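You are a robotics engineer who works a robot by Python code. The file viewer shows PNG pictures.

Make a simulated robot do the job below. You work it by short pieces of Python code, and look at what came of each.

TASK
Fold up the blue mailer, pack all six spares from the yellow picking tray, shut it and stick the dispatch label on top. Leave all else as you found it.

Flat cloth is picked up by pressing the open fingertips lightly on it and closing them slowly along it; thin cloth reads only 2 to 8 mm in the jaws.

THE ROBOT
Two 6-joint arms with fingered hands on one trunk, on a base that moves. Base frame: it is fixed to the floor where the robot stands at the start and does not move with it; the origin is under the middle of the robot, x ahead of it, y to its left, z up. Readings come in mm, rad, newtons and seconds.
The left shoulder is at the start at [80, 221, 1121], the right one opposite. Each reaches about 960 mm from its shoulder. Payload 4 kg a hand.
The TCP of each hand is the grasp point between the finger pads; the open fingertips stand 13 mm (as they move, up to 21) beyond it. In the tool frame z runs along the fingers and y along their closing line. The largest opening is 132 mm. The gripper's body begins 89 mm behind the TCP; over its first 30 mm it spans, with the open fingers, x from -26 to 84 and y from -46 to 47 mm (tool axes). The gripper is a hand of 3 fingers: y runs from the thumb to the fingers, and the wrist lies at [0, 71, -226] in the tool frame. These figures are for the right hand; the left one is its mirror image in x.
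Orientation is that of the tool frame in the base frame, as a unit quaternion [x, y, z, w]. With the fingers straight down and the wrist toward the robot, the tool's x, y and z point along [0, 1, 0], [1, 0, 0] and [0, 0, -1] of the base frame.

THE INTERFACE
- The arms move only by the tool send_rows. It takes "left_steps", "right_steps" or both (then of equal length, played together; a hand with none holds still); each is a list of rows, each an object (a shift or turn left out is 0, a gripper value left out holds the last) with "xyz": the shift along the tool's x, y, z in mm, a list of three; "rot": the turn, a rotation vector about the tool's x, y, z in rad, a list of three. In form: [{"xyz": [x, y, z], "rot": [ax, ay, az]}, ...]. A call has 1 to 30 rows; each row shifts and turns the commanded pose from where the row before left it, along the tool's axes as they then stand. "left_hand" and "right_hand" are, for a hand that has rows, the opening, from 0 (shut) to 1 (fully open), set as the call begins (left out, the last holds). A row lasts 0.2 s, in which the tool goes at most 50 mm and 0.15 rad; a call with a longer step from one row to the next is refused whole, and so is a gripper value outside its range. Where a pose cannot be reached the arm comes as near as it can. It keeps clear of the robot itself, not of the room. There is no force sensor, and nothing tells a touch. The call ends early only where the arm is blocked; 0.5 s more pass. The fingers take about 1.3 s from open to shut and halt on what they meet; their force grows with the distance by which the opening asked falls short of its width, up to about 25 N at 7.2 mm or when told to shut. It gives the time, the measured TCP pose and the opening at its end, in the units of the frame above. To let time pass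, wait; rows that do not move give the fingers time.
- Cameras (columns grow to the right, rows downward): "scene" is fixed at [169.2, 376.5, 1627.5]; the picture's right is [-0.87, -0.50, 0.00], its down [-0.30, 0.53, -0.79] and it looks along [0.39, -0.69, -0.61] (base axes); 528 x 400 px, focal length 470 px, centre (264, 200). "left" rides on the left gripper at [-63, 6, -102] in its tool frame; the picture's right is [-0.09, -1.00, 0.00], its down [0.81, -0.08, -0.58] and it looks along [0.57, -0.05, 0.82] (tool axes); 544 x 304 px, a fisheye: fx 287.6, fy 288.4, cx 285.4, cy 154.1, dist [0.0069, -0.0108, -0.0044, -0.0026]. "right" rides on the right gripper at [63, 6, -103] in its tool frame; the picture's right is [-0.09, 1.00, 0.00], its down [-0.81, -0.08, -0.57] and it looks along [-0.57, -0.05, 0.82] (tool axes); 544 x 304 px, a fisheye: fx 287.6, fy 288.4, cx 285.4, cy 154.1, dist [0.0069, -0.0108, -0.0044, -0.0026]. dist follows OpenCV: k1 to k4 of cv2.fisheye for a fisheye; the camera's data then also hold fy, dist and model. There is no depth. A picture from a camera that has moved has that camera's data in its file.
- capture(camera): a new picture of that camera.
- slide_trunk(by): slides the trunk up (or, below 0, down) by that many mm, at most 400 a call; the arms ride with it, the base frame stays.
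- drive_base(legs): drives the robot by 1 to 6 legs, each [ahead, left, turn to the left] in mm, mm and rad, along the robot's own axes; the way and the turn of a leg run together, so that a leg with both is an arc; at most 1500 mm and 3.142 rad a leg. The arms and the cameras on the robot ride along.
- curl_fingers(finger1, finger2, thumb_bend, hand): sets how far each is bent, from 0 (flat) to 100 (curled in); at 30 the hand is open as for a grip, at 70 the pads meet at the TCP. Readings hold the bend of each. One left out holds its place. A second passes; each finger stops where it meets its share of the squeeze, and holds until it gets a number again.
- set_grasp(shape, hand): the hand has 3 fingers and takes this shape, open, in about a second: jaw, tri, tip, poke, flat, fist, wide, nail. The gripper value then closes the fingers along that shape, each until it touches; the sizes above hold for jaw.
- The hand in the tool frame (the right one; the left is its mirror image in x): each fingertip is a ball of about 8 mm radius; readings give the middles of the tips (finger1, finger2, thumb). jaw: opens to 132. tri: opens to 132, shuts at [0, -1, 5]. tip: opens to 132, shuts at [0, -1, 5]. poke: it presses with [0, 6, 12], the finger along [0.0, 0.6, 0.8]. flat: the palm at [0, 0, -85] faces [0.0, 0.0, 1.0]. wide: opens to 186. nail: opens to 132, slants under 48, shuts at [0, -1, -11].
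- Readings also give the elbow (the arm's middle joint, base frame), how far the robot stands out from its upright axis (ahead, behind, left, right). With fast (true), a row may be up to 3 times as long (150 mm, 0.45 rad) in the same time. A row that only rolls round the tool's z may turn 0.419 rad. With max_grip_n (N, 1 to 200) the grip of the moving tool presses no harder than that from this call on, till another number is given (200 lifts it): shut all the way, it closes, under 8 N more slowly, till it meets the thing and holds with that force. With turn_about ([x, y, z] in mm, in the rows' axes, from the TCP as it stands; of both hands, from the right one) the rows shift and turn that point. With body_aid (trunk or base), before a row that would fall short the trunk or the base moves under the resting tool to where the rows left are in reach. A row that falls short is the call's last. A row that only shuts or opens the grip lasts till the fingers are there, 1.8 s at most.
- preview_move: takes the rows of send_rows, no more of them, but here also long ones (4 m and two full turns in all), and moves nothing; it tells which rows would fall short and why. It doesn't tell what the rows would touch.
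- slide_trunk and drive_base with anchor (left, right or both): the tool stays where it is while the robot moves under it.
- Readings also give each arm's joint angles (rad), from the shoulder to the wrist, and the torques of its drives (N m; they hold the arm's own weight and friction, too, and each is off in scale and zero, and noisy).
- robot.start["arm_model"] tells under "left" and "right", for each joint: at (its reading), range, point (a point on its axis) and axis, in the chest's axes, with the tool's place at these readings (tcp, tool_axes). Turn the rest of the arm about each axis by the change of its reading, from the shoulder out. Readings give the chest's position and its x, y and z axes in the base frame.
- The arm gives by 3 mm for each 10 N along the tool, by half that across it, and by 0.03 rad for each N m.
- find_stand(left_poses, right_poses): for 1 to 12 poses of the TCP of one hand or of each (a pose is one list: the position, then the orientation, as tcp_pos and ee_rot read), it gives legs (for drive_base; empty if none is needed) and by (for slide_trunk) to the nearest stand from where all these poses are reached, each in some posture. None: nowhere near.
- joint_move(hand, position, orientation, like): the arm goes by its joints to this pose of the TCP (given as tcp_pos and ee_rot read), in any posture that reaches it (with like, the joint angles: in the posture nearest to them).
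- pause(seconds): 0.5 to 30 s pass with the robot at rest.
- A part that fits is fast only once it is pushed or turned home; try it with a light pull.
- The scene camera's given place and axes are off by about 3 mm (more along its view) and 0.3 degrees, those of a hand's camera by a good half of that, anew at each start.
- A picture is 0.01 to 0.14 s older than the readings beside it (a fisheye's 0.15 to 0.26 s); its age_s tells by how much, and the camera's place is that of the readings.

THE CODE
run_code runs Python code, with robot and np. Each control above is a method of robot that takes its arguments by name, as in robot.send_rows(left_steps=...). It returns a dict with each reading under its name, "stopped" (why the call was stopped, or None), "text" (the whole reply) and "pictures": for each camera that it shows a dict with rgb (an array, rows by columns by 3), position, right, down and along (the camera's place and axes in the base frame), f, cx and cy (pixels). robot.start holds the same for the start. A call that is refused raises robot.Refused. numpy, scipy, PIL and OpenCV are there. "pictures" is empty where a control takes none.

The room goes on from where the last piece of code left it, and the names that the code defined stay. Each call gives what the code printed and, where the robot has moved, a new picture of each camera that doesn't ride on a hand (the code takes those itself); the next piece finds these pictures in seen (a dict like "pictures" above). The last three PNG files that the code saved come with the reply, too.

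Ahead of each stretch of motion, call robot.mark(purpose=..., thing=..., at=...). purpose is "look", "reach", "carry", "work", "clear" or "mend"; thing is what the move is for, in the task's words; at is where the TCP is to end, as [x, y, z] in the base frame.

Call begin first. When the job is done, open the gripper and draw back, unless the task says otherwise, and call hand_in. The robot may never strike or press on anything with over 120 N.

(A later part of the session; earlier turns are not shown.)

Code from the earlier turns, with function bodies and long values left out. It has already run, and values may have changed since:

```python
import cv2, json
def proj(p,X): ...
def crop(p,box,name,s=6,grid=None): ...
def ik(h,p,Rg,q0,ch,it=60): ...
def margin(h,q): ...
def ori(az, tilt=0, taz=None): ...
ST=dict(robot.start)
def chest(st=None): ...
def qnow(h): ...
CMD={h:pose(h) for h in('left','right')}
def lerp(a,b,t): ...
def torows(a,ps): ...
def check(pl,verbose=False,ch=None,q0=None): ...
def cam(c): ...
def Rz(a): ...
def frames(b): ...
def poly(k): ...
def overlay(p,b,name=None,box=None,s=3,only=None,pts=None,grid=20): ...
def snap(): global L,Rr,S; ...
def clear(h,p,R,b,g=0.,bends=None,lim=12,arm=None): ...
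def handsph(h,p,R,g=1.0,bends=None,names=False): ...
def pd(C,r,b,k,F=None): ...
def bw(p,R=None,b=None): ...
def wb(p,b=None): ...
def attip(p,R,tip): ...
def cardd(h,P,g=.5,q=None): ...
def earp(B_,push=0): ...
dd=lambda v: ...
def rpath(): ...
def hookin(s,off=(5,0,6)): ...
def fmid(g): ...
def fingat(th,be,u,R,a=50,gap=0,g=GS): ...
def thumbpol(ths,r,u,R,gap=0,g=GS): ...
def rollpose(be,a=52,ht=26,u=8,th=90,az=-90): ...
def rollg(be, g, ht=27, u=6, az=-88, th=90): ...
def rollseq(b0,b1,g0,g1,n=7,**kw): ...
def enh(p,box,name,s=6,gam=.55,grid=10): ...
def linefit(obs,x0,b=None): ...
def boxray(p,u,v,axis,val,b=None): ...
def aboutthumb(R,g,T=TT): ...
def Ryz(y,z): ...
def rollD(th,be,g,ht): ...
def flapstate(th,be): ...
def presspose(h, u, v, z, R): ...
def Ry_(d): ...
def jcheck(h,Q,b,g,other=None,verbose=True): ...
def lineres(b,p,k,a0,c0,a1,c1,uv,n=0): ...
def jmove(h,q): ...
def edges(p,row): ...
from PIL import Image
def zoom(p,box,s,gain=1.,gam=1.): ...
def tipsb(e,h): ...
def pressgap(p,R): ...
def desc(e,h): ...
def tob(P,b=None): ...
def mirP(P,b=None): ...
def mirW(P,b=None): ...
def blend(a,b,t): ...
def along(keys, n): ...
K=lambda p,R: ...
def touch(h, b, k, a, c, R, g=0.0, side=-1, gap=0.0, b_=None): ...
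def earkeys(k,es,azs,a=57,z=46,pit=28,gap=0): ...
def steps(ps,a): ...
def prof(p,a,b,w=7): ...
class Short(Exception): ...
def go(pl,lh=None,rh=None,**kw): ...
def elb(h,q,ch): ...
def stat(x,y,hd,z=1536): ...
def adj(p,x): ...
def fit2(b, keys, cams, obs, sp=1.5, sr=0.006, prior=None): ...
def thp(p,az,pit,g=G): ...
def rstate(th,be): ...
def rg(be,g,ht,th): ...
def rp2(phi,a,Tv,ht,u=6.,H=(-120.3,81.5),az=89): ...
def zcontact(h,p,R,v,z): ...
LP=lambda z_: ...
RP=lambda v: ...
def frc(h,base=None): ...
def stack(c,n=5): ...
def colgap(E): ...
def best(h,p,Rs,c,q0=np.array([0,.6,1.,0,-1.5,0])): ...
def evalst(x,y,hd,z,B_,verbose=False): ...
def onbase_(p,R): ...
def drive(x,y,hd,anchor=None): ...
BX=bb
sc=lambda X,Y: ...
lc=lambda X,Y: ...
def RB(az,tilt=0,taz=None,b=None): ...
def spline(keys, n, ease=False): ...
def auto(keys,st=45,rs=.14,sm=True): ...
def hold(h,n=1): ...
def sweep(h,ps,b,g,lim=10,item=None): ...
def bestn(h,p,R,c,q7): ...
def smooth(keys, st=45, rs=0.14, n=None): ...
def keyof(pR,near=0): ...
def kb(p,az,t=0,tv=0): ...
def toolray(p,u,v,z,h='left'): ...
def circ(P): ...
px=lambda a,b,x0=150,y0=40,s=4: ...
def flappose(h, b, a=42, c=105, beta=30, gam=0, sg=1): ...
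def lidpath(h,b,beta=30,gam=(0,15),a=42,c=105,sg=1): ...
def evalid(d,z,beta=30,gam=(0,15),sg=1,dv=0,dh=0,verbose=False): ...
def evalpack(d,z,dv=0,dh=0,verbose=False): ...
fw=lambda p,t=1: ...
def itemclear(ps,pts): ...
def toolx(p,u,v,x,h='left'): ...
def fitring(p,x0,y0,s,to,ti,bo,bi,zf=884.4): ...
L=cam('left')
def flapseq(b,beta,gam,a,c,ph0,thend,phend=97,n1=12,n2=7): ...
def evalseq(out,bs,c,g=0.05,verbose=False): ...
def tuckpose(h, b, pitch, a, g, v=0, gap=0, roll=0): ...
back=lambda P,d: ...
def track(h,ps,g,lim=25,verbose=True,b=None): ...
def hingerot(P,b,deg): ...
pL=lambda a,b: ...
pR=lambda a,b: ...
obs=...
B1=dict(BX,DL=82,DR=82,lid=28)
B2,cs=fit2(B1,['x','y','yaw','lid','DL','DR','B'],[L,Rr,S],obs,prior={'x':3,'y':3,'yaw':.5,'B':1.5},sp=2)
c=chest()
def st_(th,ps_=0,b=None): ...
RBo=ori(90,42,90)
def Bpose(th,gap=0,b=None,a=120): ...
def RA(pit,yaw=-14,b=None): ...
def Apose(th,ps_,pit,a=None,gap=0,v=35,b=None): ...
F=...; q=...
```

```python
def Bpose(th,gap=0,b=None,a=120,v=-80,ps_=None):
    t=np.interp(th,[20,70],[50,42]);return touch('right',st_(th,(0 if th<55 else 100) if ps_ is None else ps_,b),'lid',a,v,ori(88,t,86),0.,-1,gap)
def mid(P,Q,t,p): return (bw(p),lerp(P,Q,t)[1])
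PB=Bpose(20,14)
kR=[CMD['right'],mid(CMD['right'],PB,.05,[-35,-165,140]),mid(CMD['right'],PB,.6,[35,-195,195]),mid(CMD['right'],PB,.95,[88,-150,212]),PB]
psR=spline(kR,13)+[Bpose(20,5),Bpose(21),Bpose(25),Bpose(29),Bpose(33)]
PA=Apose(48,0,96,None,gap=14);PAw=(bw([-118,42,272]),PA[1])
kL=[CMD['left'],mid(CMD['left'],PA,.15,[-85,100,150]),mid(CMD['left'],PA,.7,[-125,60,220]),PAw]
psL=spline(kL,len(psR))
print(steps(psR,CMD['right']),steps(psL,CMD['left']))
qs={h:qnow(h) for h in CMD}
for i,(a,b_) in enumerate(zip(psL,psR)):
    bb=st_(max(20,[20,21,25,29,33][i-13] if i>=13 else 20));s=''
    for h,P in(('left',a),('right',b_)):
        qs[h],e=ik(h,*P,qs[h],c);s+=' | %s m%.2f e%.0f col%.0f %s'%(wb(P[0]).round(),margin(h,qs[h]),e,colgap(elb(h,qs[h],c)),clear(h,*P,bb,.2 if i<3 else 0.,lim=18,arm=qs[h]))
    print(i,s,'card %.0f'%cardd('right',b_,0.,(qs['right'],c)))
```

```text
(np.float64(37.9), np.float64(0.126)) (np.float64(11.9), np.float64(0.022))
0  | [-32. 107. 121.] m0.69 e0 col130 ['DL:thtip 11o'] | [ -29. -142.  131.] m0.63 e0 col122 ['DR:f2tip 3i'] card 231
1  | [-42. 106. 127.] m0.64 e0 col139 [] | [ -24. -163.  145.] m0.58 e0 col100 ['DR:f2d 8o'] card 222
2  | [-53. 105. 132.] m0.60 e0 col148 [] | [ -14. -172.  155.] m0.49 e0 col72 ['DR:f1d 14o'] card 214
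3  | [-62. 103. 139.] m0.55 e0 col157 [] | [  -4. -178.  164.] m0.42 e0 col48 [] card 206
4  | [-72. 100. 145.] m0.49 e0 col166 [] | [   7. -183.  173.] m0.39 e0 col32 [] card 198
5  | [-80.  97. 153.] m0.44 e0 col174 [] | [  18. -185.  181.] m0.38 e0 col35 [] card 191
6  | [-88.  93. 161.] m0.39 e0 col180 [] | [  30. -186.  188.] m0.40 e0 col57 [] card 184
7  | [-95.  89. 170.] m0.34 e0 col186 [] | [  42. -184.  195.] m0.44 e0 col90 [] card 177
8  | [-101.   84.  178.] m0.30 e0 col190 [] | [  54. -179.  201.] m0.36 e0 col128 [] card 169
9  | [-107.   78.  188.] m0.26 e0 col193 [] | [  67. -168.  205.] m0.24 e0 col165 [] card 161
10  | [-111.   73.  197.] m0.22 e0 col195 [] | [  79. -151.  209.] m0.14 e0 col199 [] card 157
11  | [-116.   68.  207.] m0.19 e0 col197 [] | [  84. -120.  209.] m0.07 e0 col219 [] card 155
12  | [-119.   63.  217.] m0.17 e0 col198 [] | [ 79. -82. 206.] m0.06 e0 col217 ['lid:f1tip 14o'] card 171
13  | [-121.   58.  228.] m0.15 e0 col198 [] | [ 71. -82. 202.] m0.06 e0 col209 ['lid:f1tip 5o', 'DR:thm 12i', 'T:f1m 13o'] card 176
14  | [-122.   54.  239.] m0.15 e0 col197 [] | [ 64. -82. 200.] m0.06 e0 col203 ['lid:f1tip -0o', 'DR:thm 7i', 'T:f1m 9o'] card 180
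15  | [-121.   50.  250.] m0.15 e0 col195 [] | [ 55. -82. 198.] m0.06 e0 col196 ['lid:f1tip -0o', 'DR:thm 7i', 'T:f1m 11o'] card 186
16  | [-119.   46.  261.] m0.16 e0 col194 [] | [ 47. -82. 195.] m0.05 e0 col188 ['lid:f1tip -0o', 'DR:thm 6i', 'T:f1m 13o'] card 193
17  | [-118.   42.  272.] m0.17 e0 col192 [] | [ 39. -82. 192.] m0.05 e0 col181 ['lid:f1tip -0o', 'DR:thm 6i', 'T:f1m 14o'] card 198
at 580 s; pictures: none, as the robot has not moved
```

```python
kR=[CMD['right'],mid(CMD['right'],PB,.0,[-58,-135,128]),mid(CMD['right'],PB,.08,[-40,-205,165]),mid(CMD['right'],PB,.5,[65,-215,205]),mid(CMD['right'],PB,.92,[95,-150,214]),PB]
psR=spline(kR,15)+[Bpose(20,5),Bpose(21),Bpose(25),Bpose(29),Bpose(33)]
psL=spline(kL,len(psR));print(steps(psR,CMD['right']),steps(psL,CMD['left']))
qs={h:qnow(h) for h in CMD}
for i,(a,b_) in enumerate(zip(psL,psR)):
    bb=st_([20,21,25,29,33][i-15] if i>=15 else 20);s=''
    for h,P in(('left',a),('right',b_)):
        qs[h],e=ik(h,*P,qs[h],c);s+=' | %s m%.2f e%.0f col%.0f %s'%(wb(P[0]).round(),margin(h,qs[h]),e,colgap(elb(h,qs[h],c)),clear(h,*P,bb,.2 if i<3 else 0.,lim=18,arm=qs[h]))
    print(i,s,'card %.0f'%cardd('right',b_,0.,(qs['right'],c)))
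print(robot.preview_move(left_steps=torows(CMD['left'],psL),right_steps=torows(CMD['right'],psR))['text'][:100])
```

```text
(np.float64(35.3), np.float64(0.118)) (np.float64(10.7), np.float64(0.019))
0  | [-31. 108. 121.] m0.69 e0 col130 ['DL:thtip 10o'] | [ -47. -130.  126.] m0.63 e0 col141 [] card 250
1  | [-40. 106. 126.] m0.65 e0 col137 ['DL:thtip 17i'] | [ -51. -161.  142.] m0.55 e0 col137 [] card 244
2  | [-49. 105. 131.] m0.61 e0 col145 [] | [ -39. -189.  158.] m0.51 e0 col95 [] card 229
3  | [-59. 104. 136.] m0.57 e0 col154 [] | [ -20. -203.  171.] m0.46 e0 col52 [] card 214
4  | [-67. 101. 142.] m0.52 e0 col161 [] | [   0. -209.  180.] m0.41 e0 col30 [] card 199
5  | [-76.  99. 148.] m0.47 e0 col169 [] | [  20. -211.  188.] m0.39 e0 col23 [] card 185
6  | [-83.  96. 155.] m0.42 e0 col176 [] | [  38. -210.  195.] m0.39 e0 col35 [] card 173
7  | [-90.  92. 163.] m0.38 e0 col182 [] | [  53. -207.  200.] m0.41 e0 col61 [] card 164
8  | [-96.  88. 170.] m0.34 e0 col186 [] | [  65. -201.  205.] m0.45 e0 col94 [] card 156
9  | [-101.   84.  178.] m0.30 e0 col190 [] | [  75. -192.  208.] m0.47 e0 col126 [] card 153
10  | [-106.   79.  187.] m0.26 e0 col193 [] | [  81. -180.  210.] m0.35 e0 col155 [] card 151
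11  | [-111.   74.  195.] m0.23 e0 col195 [] | [  86. -166.  211.] m0.24 e0 col181 [] card 149
12  | [-114.   70.  204.] m0.20 e0 col197 [] | [  90. -147.  212.] m0.15 e0 col205 [] card 152
13  | [-118.   65.  213.] m0.18 e0 col197 [] | [  87. -116.  210.] m0.09 e0 col218 [] card 156
14  | [-120.   61.  222.] m0.16 e0 col198 [] | [ 79. -82. 206.] m0.06 e0 col217 ['lid:f1tip 14o'] card 171
15  | [-121.   56.  232.] m0.15 e0 col197 [] | [ 71. -82. 202.] m0.06 e0 col209 ['lid:f1tip 5o', 'DR:thm 12i', 'T:f1m 13o'] card 176
16  | [-122.   52.  242.] m0.15 e0 col197 [] | [ 64. -82. 200.] m0.06 e0 col203 ['lid:f1tip -0o', 'DR:thm 7i', 'T:f1m 9o'] card 180
17  | [-121.   49.  252.] m0.15 e0 col195 [] | [ 55. -82. 198.] m0.06 e0 col196 ['lid:f1tip -0o', 'DR:thm 7i', 'T:f1m 11o'] card 186
18  | [-119.   45.  262.] m0.16 e0 col193 [] | [ 47. -82. 195.] m0.05 e0 col188 ['lid:f1tip -0o', 'DR:thm 6i', 'T:f1m 13o'] card 193
19  | [-118.   42.  272.] m0.17 e0 col192 [] | [ 39. -82. 192.] m0.05 e0 col181 ['lid:f1tip -0o', 'DR:thm 6i', 'T:f1m 14o'] card 198
every row is in reach
left fingertips at the last pose, as now bent (base frame): [[678.0, -378.0, 1
at 580 s; pictures: scene
```

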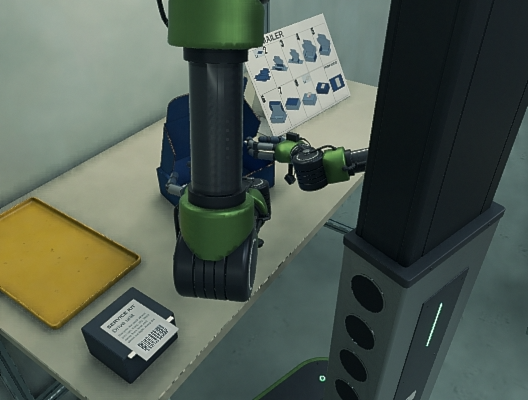

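```python
kR=[CMD['right'],mid(CMD['right'],PB,.0,[-56,-135,128]),mid(CMD['right'],PB,.1,[-25,-195,165]),mid(CMD['right'],PB,.42,[85,-195,205]),mid(CMD['right'],PB,.9,[98,-145,214]),PB]
psR=spline(kR,15)+[Bpose(20,5),Bpose(21),Bpose(25),Bpose(29),Bpose(33)]
Q=track('right',psR,0.,verbose=False);print(steps(psR,CMD['right']),min(colgap(elb('right',q,c)) for q in Q),[(i,x) for i,(P,q) in enumerate(zip(psR[:14],Q)) for x in clear('right',*P,st_(20),.15,lim=15,arm=q)])
robot.mark(purpose='work',thing='mailer lid',at=Bpose(48)[0].round().tolist())
go({'left':psL,'right':psR},lh=0,rh=0,max_grip_n=200)
snap();B1=st_(33)
Image.fromarray(np.vstack([overlay(L,B1,None,(0,0,544,304),2,only=['SL','SR','lid','DL','DR','T','F']),overlay(Rr,B1,None,(0,0,544,304),2,only=['OR','SR','lid','DL','DR','T','F'])])).save('a.png')
overlay(S,B1,'c.png',(140,70,290,235),6,only=['OL','SL','SR','lid','DL','DR','T','F'])
```

```text
(np.float64(34.1), np.float64(0.114)) 38.179301299764575 []
left tcp [ 684.1 -356.9 1155.3] dev [-1.   1.3  0.5] rotdev [-0.007, 0.0, 0.008] grip 0.0 q [-1.4  -0.48  2.   -1.64 -1.87  0.11]
right tcp [ 787.3 -531.4 1075.9] dev [ 0.5 -1.1  1.1] rotdev [0.003, 0.002, 0.004] grip 0.2 q [-0.04  0.15  1.86  0.15 -1.97 -1.44]
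at 588 s; pictures: scene, a.png, c.png
```

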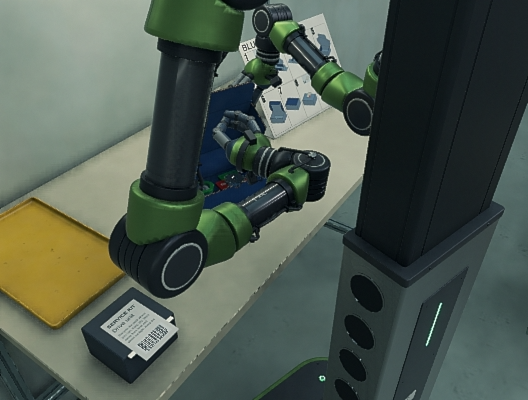

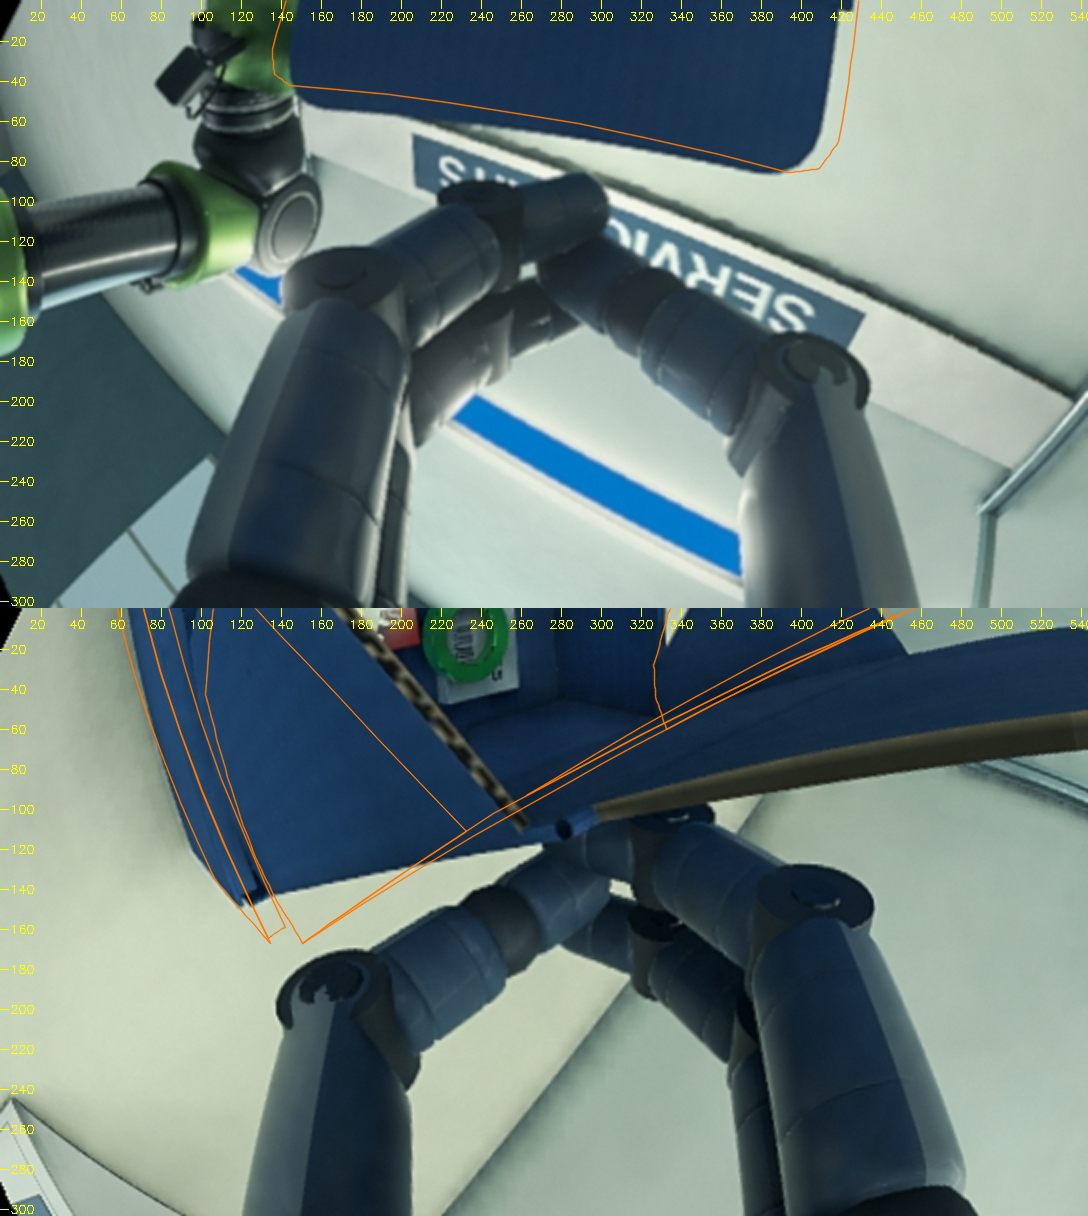

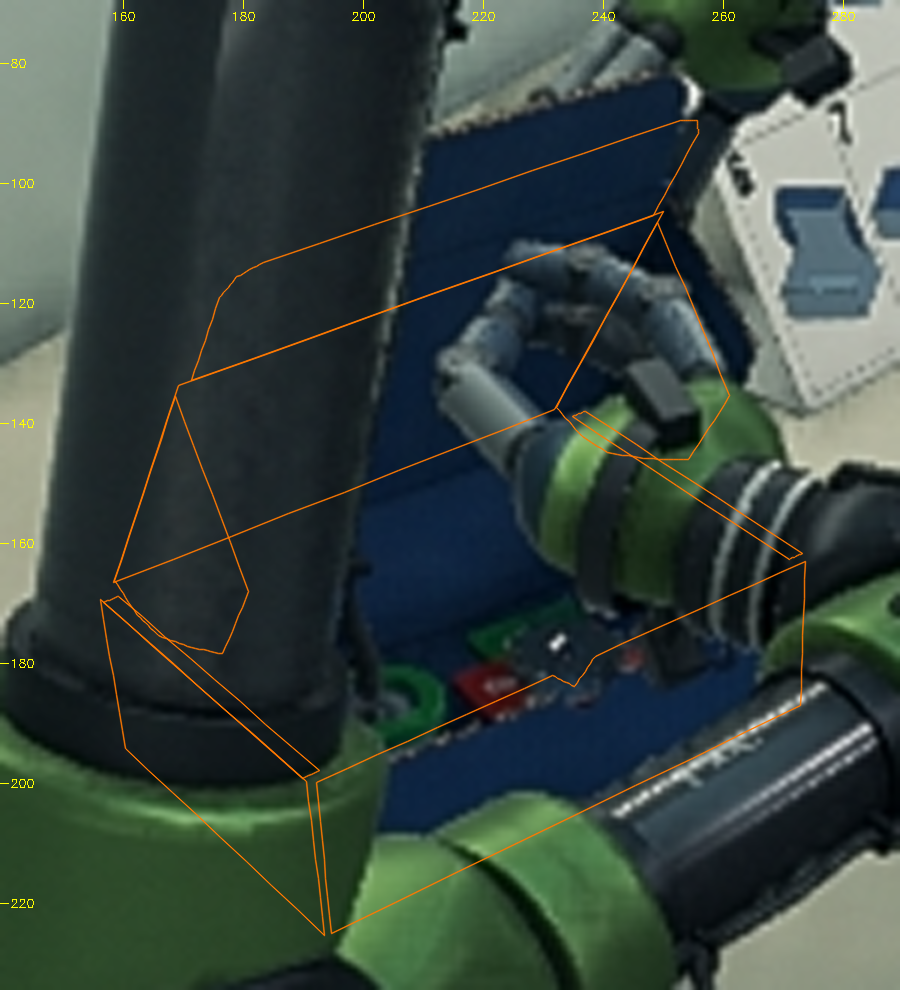

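```python
crop(dict(Rr,rgb=(np.clip(Rr['rgb']/255.*1.8,0,1)**.8*255).astype(np.uint8)),(40,0,240,170),'a.png',6,20)
crop(dict(Rr,rgb=(np.clip(Rr['rgb']/255.*2,0,1)**.8*255).astype(np.uint8)),(200,0,480,140),'b.png',5,20)
crop(dict(S,rgb=(np.clip(S['rgb']/255.*2,0,1)**.8*255).astype(np.uint8)),(190,70,290,215),'c.png',8,10)
print(ST['right_fingertips'],ST['right_joint torques'])
```

```text
[[11.4, 1.3, 3.1], [-13.0, -0.2, 3.0], [0.3, -1.9, 1.0]] [-2.96, 10.83, -0.63, 5.57, 0.23, -0.14, -0.24]
at 588 s; pictures: a.png, b.png, c.png
```

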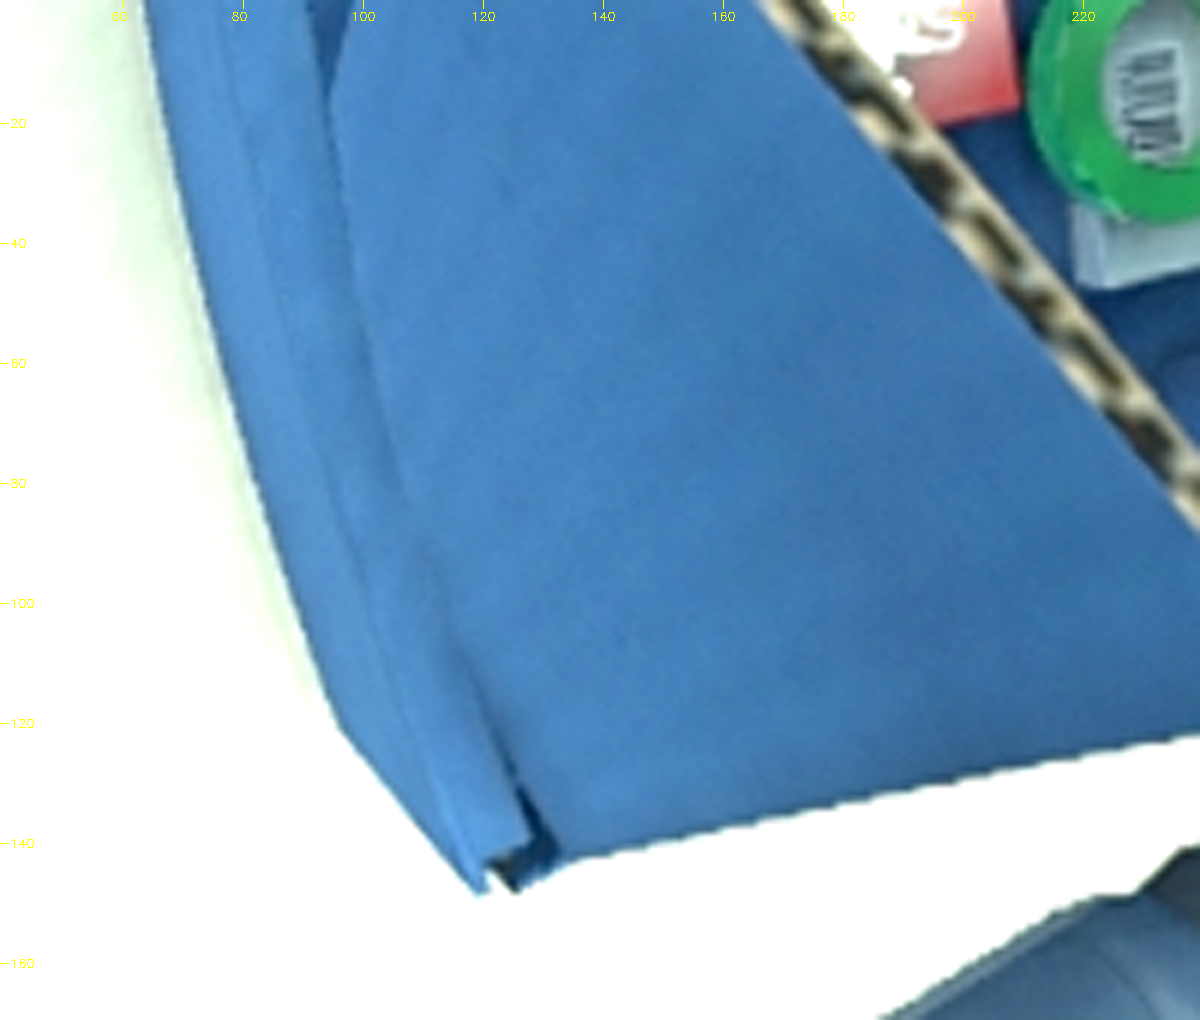

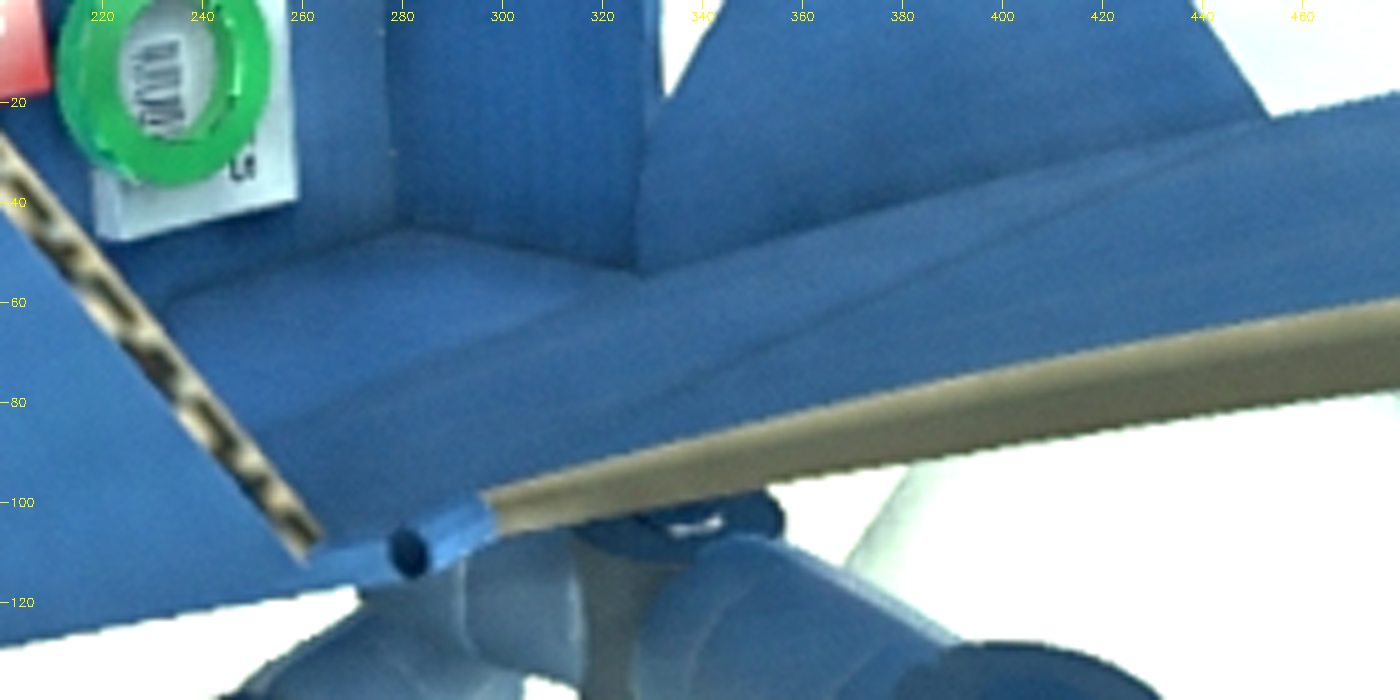

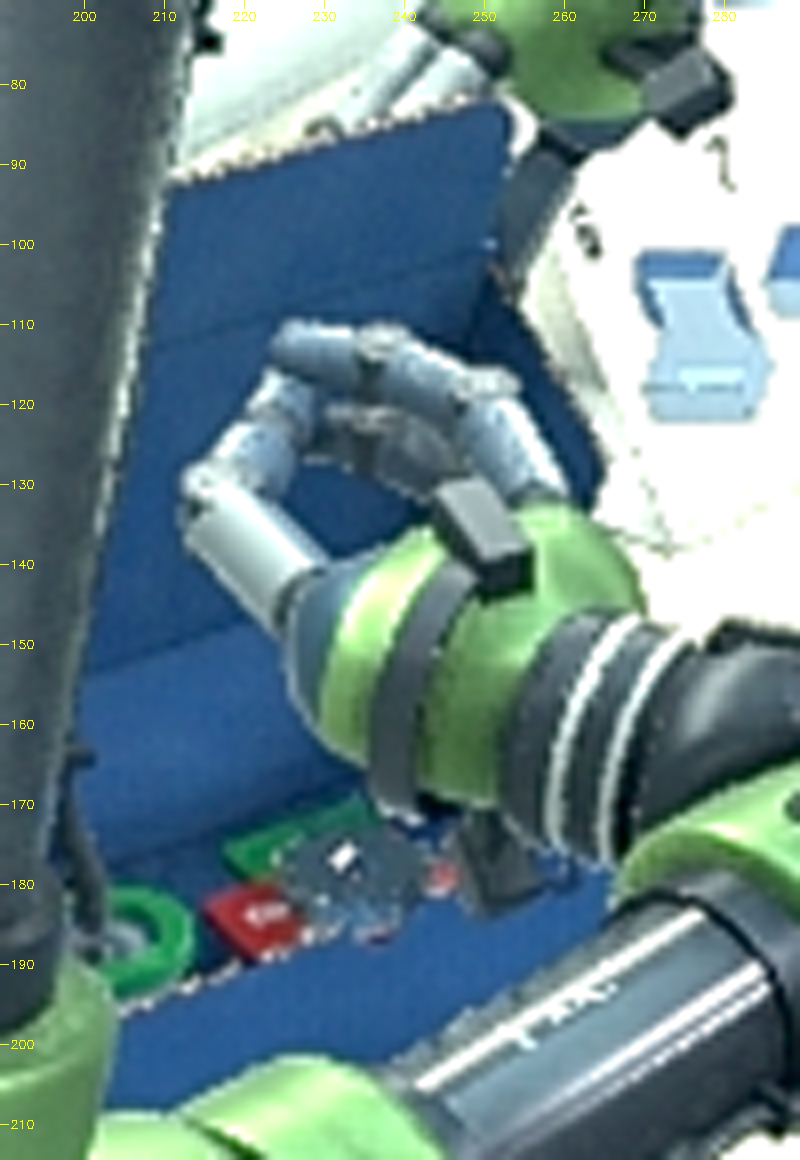

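```python
obs=[(1,'OR',79.5,81.5,-1.2,119.5,149),(1,'OR',0,81.5,-1.2,96,121),(1,'lid',159,-117,0,281,110),(1,'DR',1,152,0,262,108),(1,'base',81,118,1.2,281,45.5),(1,'lid',0,116,1.2,327,54),
(0,'T',66.5,105,0,401,82),(0,'T',66.5,-105,0,149.5,48),(2,'T',66.5,-105,0,252,83.5),(2,'DR',70,123.5,0,265,128.5)]
B1=dict(st_(22),x=765,y=-434)
B2,cs=fit2(B1,['x','y','yaw','lid','DR','B','T'],[L,Rr,S],obs,prior={'B':3,'T':3},sp=2)
Image.fromarray(np.vstack([overlay(cs[0],B2,None,(0,0,544,304),2,only=['lid','DL','DR','T']),overlay(cs[1],B2,None,(0,0,544,304),2,only=['OR','SR','SL','base','lid','DL','DR','T'])])).save('a.png')
overlay(cs[2],B2,'c.png',(140,70,290,235),6,only=['OL','SL','SR','lid','DL','DR','T','F'])
F=frames(B2)
for k_ in('DR',):print(k_,[wb(F[k_][0]+F[k_][1]@np.array([a,c_,0.]),B2).round(1).tolist() for a,c_ in poly(k_)[:5]])
```

```text
{'x': 773.8, 'y': -434.8, 'yaw': -25.2, 'lid': 24.2, 'DR': 79.6, 'B': 89.7, 'T': 0.7} res [0.7 1.3 0.8 1.  0.8 1.4 1.7 0.7 0.5 0.4] cam [[-0.579, 0.731, 1.691, 0.002, -0.006, 0.003], [0.49, -0.755, 1.276, 0.001, -0.0, -0.004], [0.077, 0.02, 0.155, -0.001, -0.001, 0.001]]
DR [[82.0, -116.5, 81.3], [62.4, -120.1, 77.0], [43.9, -123.0, 79.8], [15.4, -126.6, 95.6], [-10.4, -129.7, 112.6]]
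at 588 s; pictures: a.png, c.png
```

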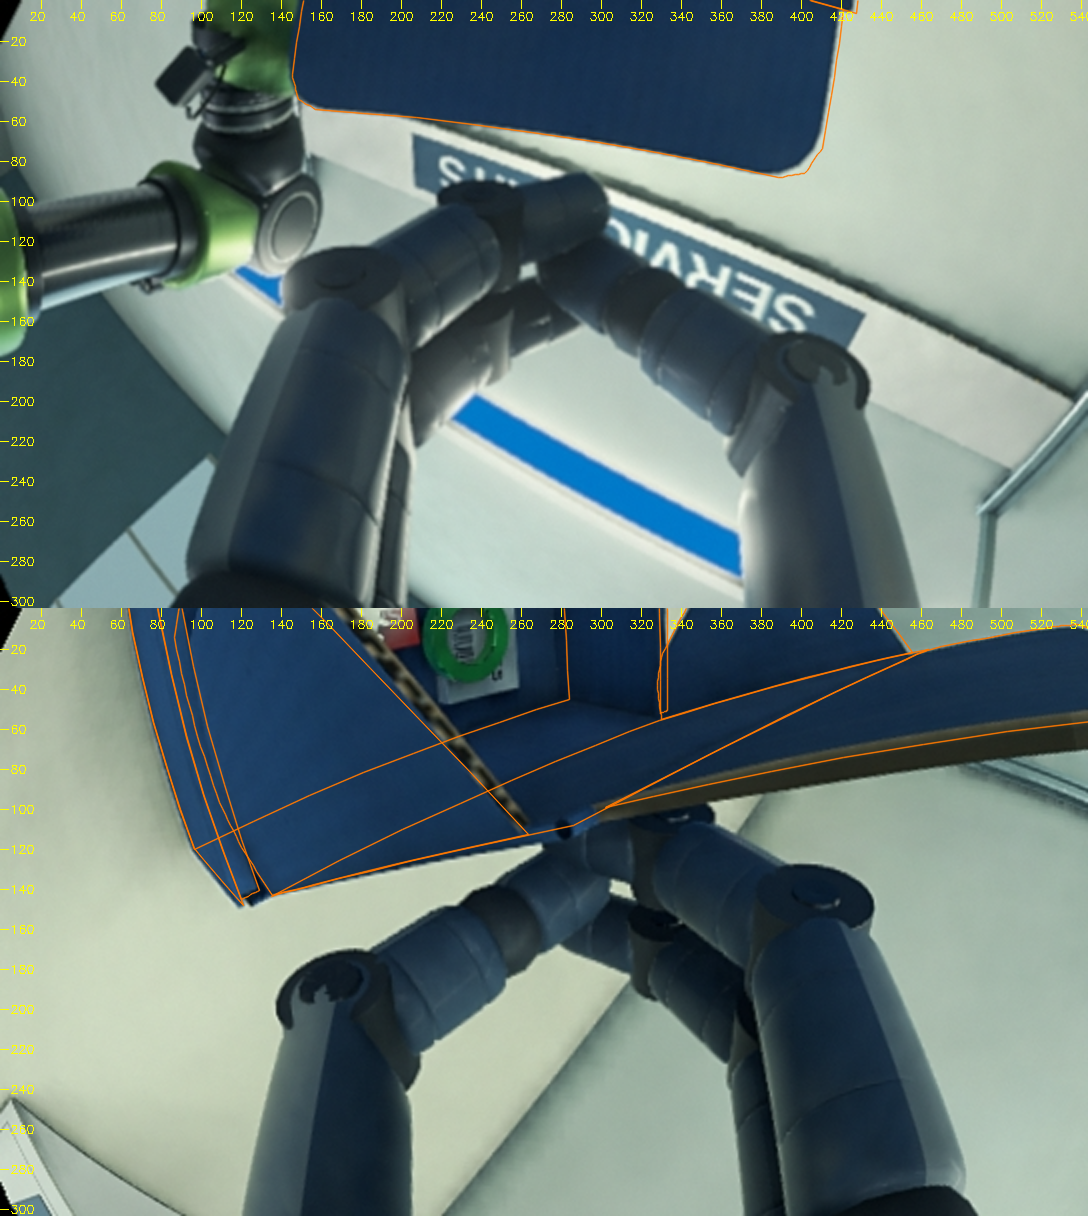

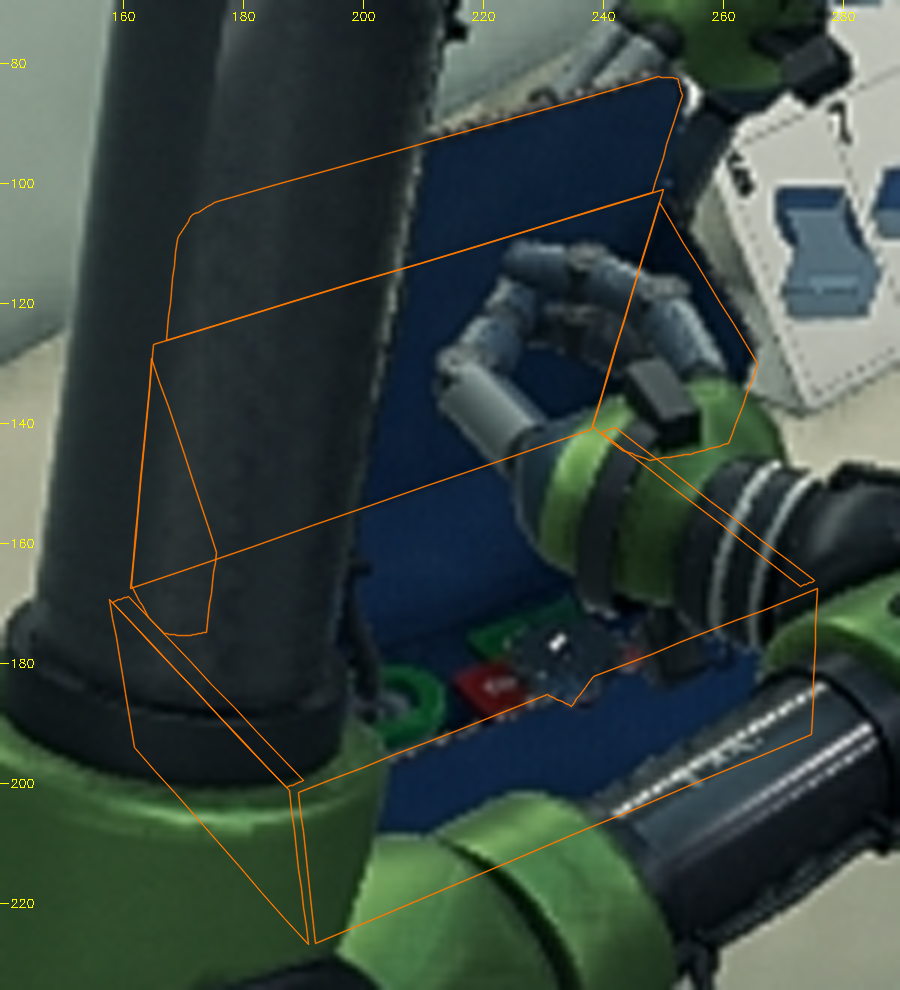

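```python
for d in(80,83,85,87,89):
    F=frames(dict(B2,DR=d));pts=[F['DR'][0]+F['DR'][1]@np.array([a,152-a*28.5/70,0.]) for a in np.linspace(0,70,30)];uv=proj(cs[1],np.array(pts))
    print(d,'top edge at v=0:',np.interp(0,uv[::-1,1],uv[::-1,0]).round(1),'vertices',[proj(cs[1],F['DR'][0]+F['DR'][1]@np.array([a,c_,-1.2]))[0].round().tolist() for a,c_ in poly('DR')[1:5]],'scene corner',proj(cs[2],F['DR'][0]+F['DR'][1]@np.array([70,123.5,0]))[0].round(1))
a=Rr['rgb'][0:150,60:160].astype(float).mean(2);a=np.clip((a-50)/(95-50),0,1)*255
Image.fromarray(cv2.resize(a.astype(np.uint8),None,fx=7,fy=7,interpolation=cv2.INTER_CUBIC)).save('a.png')
st=np.mean([cam('right')['rgb'].astype(float) for i in range(6)],0)
a=st[0:150,60:160,2];lo,hi=np.percentile(a[a<160],[3,97]);Image.fromarray(cv2.resize((np.clip((a-lo)/(hi-lo),0,1)*255).astype(np.uint8),None,fx=7,fy=7,interpolation=cv2.INTER_CUBIC)).save('a.png')
a=st[0:80,290:380,2];lo,hi=np.percentile(a[a<160],[3,97]);Image.fromarray(cv2.resize((np.clip((a-lo)/(hi-lo),0,1)*255).astype(np.uint8),None,fx=9,fy=9,interpolation=cv2.INTER_CUBIC)).save('b.png')
```

```text
80 top edge at v=0: 157.7 vertices [[119.0, 120.0], [108.0, 97.0], [95.0, 59.0], [85.0, 15.0]] scene corner [264.9 129. ]
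83 top edge at v=0: 166.2 vertices [[120.0, 119.0], [110.0, 96.0], [100.0, 56.0], [92.0, 11.0]] scene corner [263.9 129.5]
85 top edge at v=0: 171.5 vertices [[121.0, 118.0], [112.0, 95.0], [103.0, 55.0], [96.0, 9.0]] scene corner [263.1 129.9]
87 top edge at v=0: 176.5 vertices [[122.0, 118.0], [113.0, 94.0], [106.0, 53.0], [101.0, 7.0]] scene corner [262.4 130.2]
89 top edge at v=0: 181.3 vertices [[122.0, 117.0], [115.0, 93.0], [109.0, 52.0], [105.0, 6.0]] scene corner [261.6 130.5]
at 593 s; pictures: a.png, b.png
```

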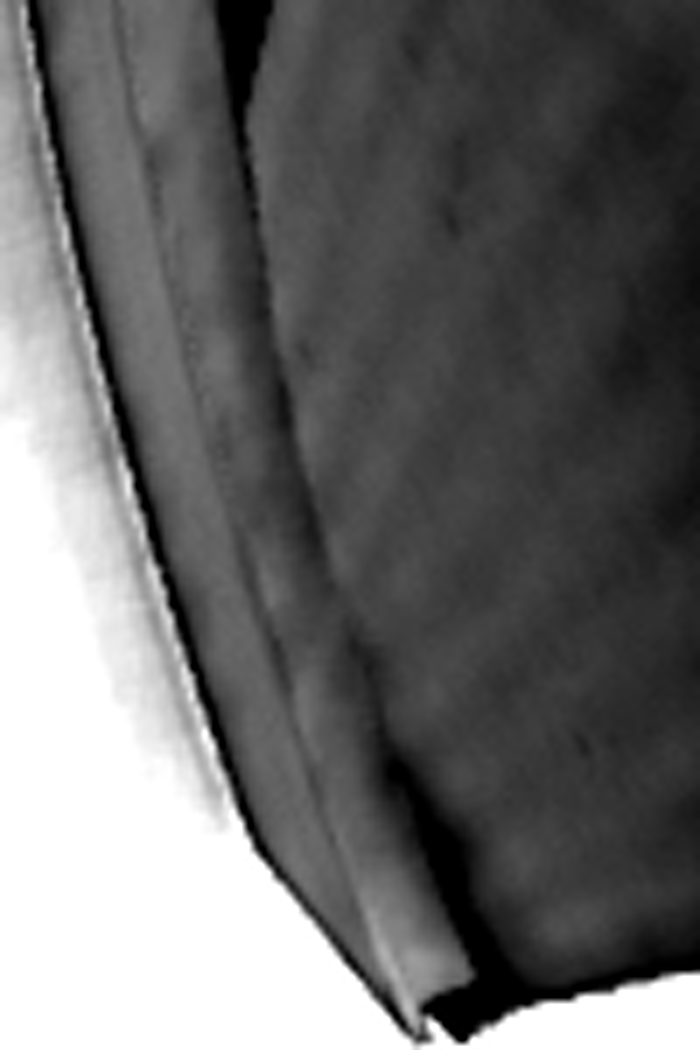

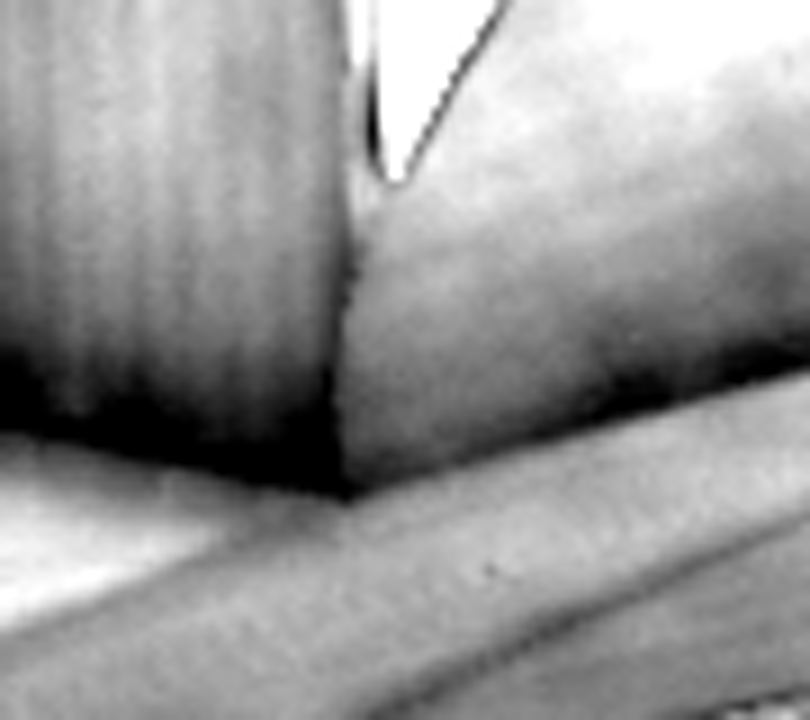

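```python
BX.update({k:float(B2[k]) for k in('x','y','yaw','B','lid')});BX.update(DL=85,DR=85,T=0)
c=chest();F=frames(BX)
C,r=handsph('right',*CMD['right'],0.);print('B gap',pd(C,r,BX,'lid',F).min(),((CMD['right'][0]-F['lid'][0])@F['lid'][1]).round(1),wb(CMD['right'][0]).round(1),wb(Bpose(24,a=126,v=-78)[0]).round(1),wb(CMD['left'][0]).round())
q=qnow('left')
for th,ps_,pit,a,gp in((24,0,80,None,14),(24,0,80,None,0),(24.5,20,88,None,0),(25,35,97,None,0),(27,50,105,None,0),(31,65,110,None,0),(36,76,112,None,0),(36,77,112,54,0),(42,80,110,53,0),(48,84,104,51,0),(54,92,96,48,0),(57,110,88,45,0),(62,112,85,44,0),(68,112,85,38,0)):
    P=Apose(th,ps_,pit,a,gp,v=15);bb=st_(th,ps_);q,e=ik('left',*P,q,c);F=frames(bb)
    print(th,ps_,wb(P[0]).round(),'edge',wb(F['T'][0]+F['T'][1][:,0]*71).round()[[0,2]],q.round(2),round(e),'col %.0f'%colgap(elb('left',q,c)),clear('left',*P,bb,0.,lim=16,arm=q))
```

```text
B gap -2.787980701105914 [115.1 -80.9 -17.8] [ 52.4 -80.9 192. ] [ 49.2 -80.3 204.5] [-113.   32.  272.]
24 0 [  9.  18. 324.] edge [-11. 291.] [-0.9  -0.31  2.22 -1.35 -1.35 -0.49] 0 col 115 ['T:f1m 12o']
24 0 [  7.  19. 310.] edge [-11. 291.] [-0.9  -0.32  2.19 -1.36 -1.35 -0.45] 0 col 117 ['T:f1m -1o']
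24.5 20 [-18.  20. 298.] edge [-33. 276.] [-0.99 -0.39  2.11 -1.51 -1.38 -0.18] 0 col 137 ['T:f1m -1o']
25 35 [-35.  21. 284.] edge [-46. 260.] [-1.04 -0.41  1.98 -1.66 -1.43  0.1 ] 0 col 146 ['T:f1m -0o']
27 50 [-51.  21. 263.] edge [-59. 238.] [-1.08 -0.4   1.82 -1.78 -1.51  0.34] 0 col 146 ['T:f1m 0o']
31 65 [-65.  22. 235.] edge [-70. 209.] [-1.11 -0.37  1.65 -1.84 -1.61  0.52] 0 col 142 ['T:f1m 1o']
36 76 [-73.  22. 208.] edge [-77. 182.] [-1.14 -0.33  1.52 -1.84 -1.67  0.63] 0 col 136 ['T:f1d 1o']
36 77 [-72.  21. 206.] edge [-77. 181.] [-1.14 -0.33  1.51 -1.84 -1.67  0.63] 0 col 135 ['T:f1tip -0o']
42 80 [-82.  21. 188.] edge [-85. 161.] [-1.19 -0.33  1.47 -1.8  -1.71  0.64] 0 col 138 ['T:f1tip -0o']
48 84 [-86.  21. 169.] edge [-89. 139.] [-1.23 -0.35  1.5  -1.72 -1.7   0.56] 0 col 146 ['T:f1tip -0o']
54 92 [-85.  20. 149.] edge [-86. 115.] [-1.25 -0.37  1.55 -1.62 -1.66  0.45] 0 col 153 ['T:f1tip -0o']
57 110 [-72.  20. 137.] edge [-67.  97.] [-1.2  -0.38  1.62 -1.54 -1.57  0.31] 0 col 151 ['T:f1tip -0o']
62 112 [-74.  20. 124.] edge [-66.  84.] [-1.2  -0.38  1.61 -1.5  -1.56  0.28] 0 col 151 ['lid:f2tip 13i', 'T:thtip -0o']
68 112 [-78.  20. 114.] edge [-66.  68.] [-1.22 -0.37  1.58 -1.49 -1.58  0.31] 0 col 151 ['F:f1d 14i', 'lid:f2tip 7i', 'T:f2tip -0o']
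at 593 s; pictures: none, as the robot has not moved
```

```python
R0=CMD['right'];ref=Bpose(24,a=115,v=-79)
def Brel(th,a):
    P=Bpose(th,a=a,v=-79);w=np.clip((th-24)/15,0,1);return (P[0]+(R0[0]-ref[0])*(1-.5*w),lerp(R0,P,w)[1])
A=lambda th,ps_,pit,a=None,gp=0:Apose(th,ps_,pit,a,gp,v=15)
app=spline([CMD['left'],(bw([-70,24,322]),A(24,0,84)[1]),A(24,0,80,None,14)],5)
fold=[(24,0,80,None,5),(24,8,82),(24.2,16,86),(24.5,24,91),(25,33,96),(26,42,101),(27,50,105),(29,58,108),(31,65,110)]
psL=app+[A(*f) for f in fold];psR=[R0]*(len(psL)-3)+[Brel(25.5,113),Brel(27.5,111),Brel(29.5,109)]
print(steps(psL,CMD['left']),steps(psR,R0));check({'left':psL,'right':psR})
print([clear('left',*P,st_(24),0.,lim=12) for P in app])
robot.mark(purpose='work',thing='tuck flap of the mailer lid',at=A(62,112,85,44)[0].round().tolist())
go({'left':psL,'right':psR})
snap();B1=st_(31,65)
Image.fromarray(np.vstack([overlay(L,B1,None,(0,0,544,304),2,only=['SL','SR','lid','DL','DR','T','F']),overlay(Rr,B1,None,(0,0,544,304),2,only=['OR','SR','lid','DL','DR','T','F'])])).save('a.png')
overlay(S,B1,'c.png',(140,70,290,235),6,only=['OL','SL','SR','lid','DL','DR','T','F'])
```

```text
(np.float64(28.4), np.float64(0.095)) (np.float64(4.2), np.float64(0.01))
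left rows 14 margin 0.29 err 0.1 jump 0.16 |q6|min 1.35 elbow zmin 1168 q [-1.11 -0.37  1.65 -1.84 -1.61  0.52]
right rows 14 margin 0.05 err 0.0 jump 0.01 |q6|min 1.93 elbow zmin 1169 q [-0.04  0.11  1.87  0.15 -1.93 -1.4 ]
[[], [], [], ['T:f1tip 12o'], []]
left tcp [ 724.2 -386.5 1116.8] dev [-0.4  1.1 -0.7] rotdev [-0.01, -0.003, 0.003] grip 0.0 q [-1.12 -0.37  1.66 -1.84 -1.62  0.53]
right tcp [ 779.2 -529.1 1067.1] dev [-0.4 -2.1  0.6] rotdev [-0.001, 0.003, 0.012] grip 0.2 q [-0.04  0.12  1.87  0.15 -1.94 -1.42]
at 600 s; pictures: scene, a.png, c.png
```

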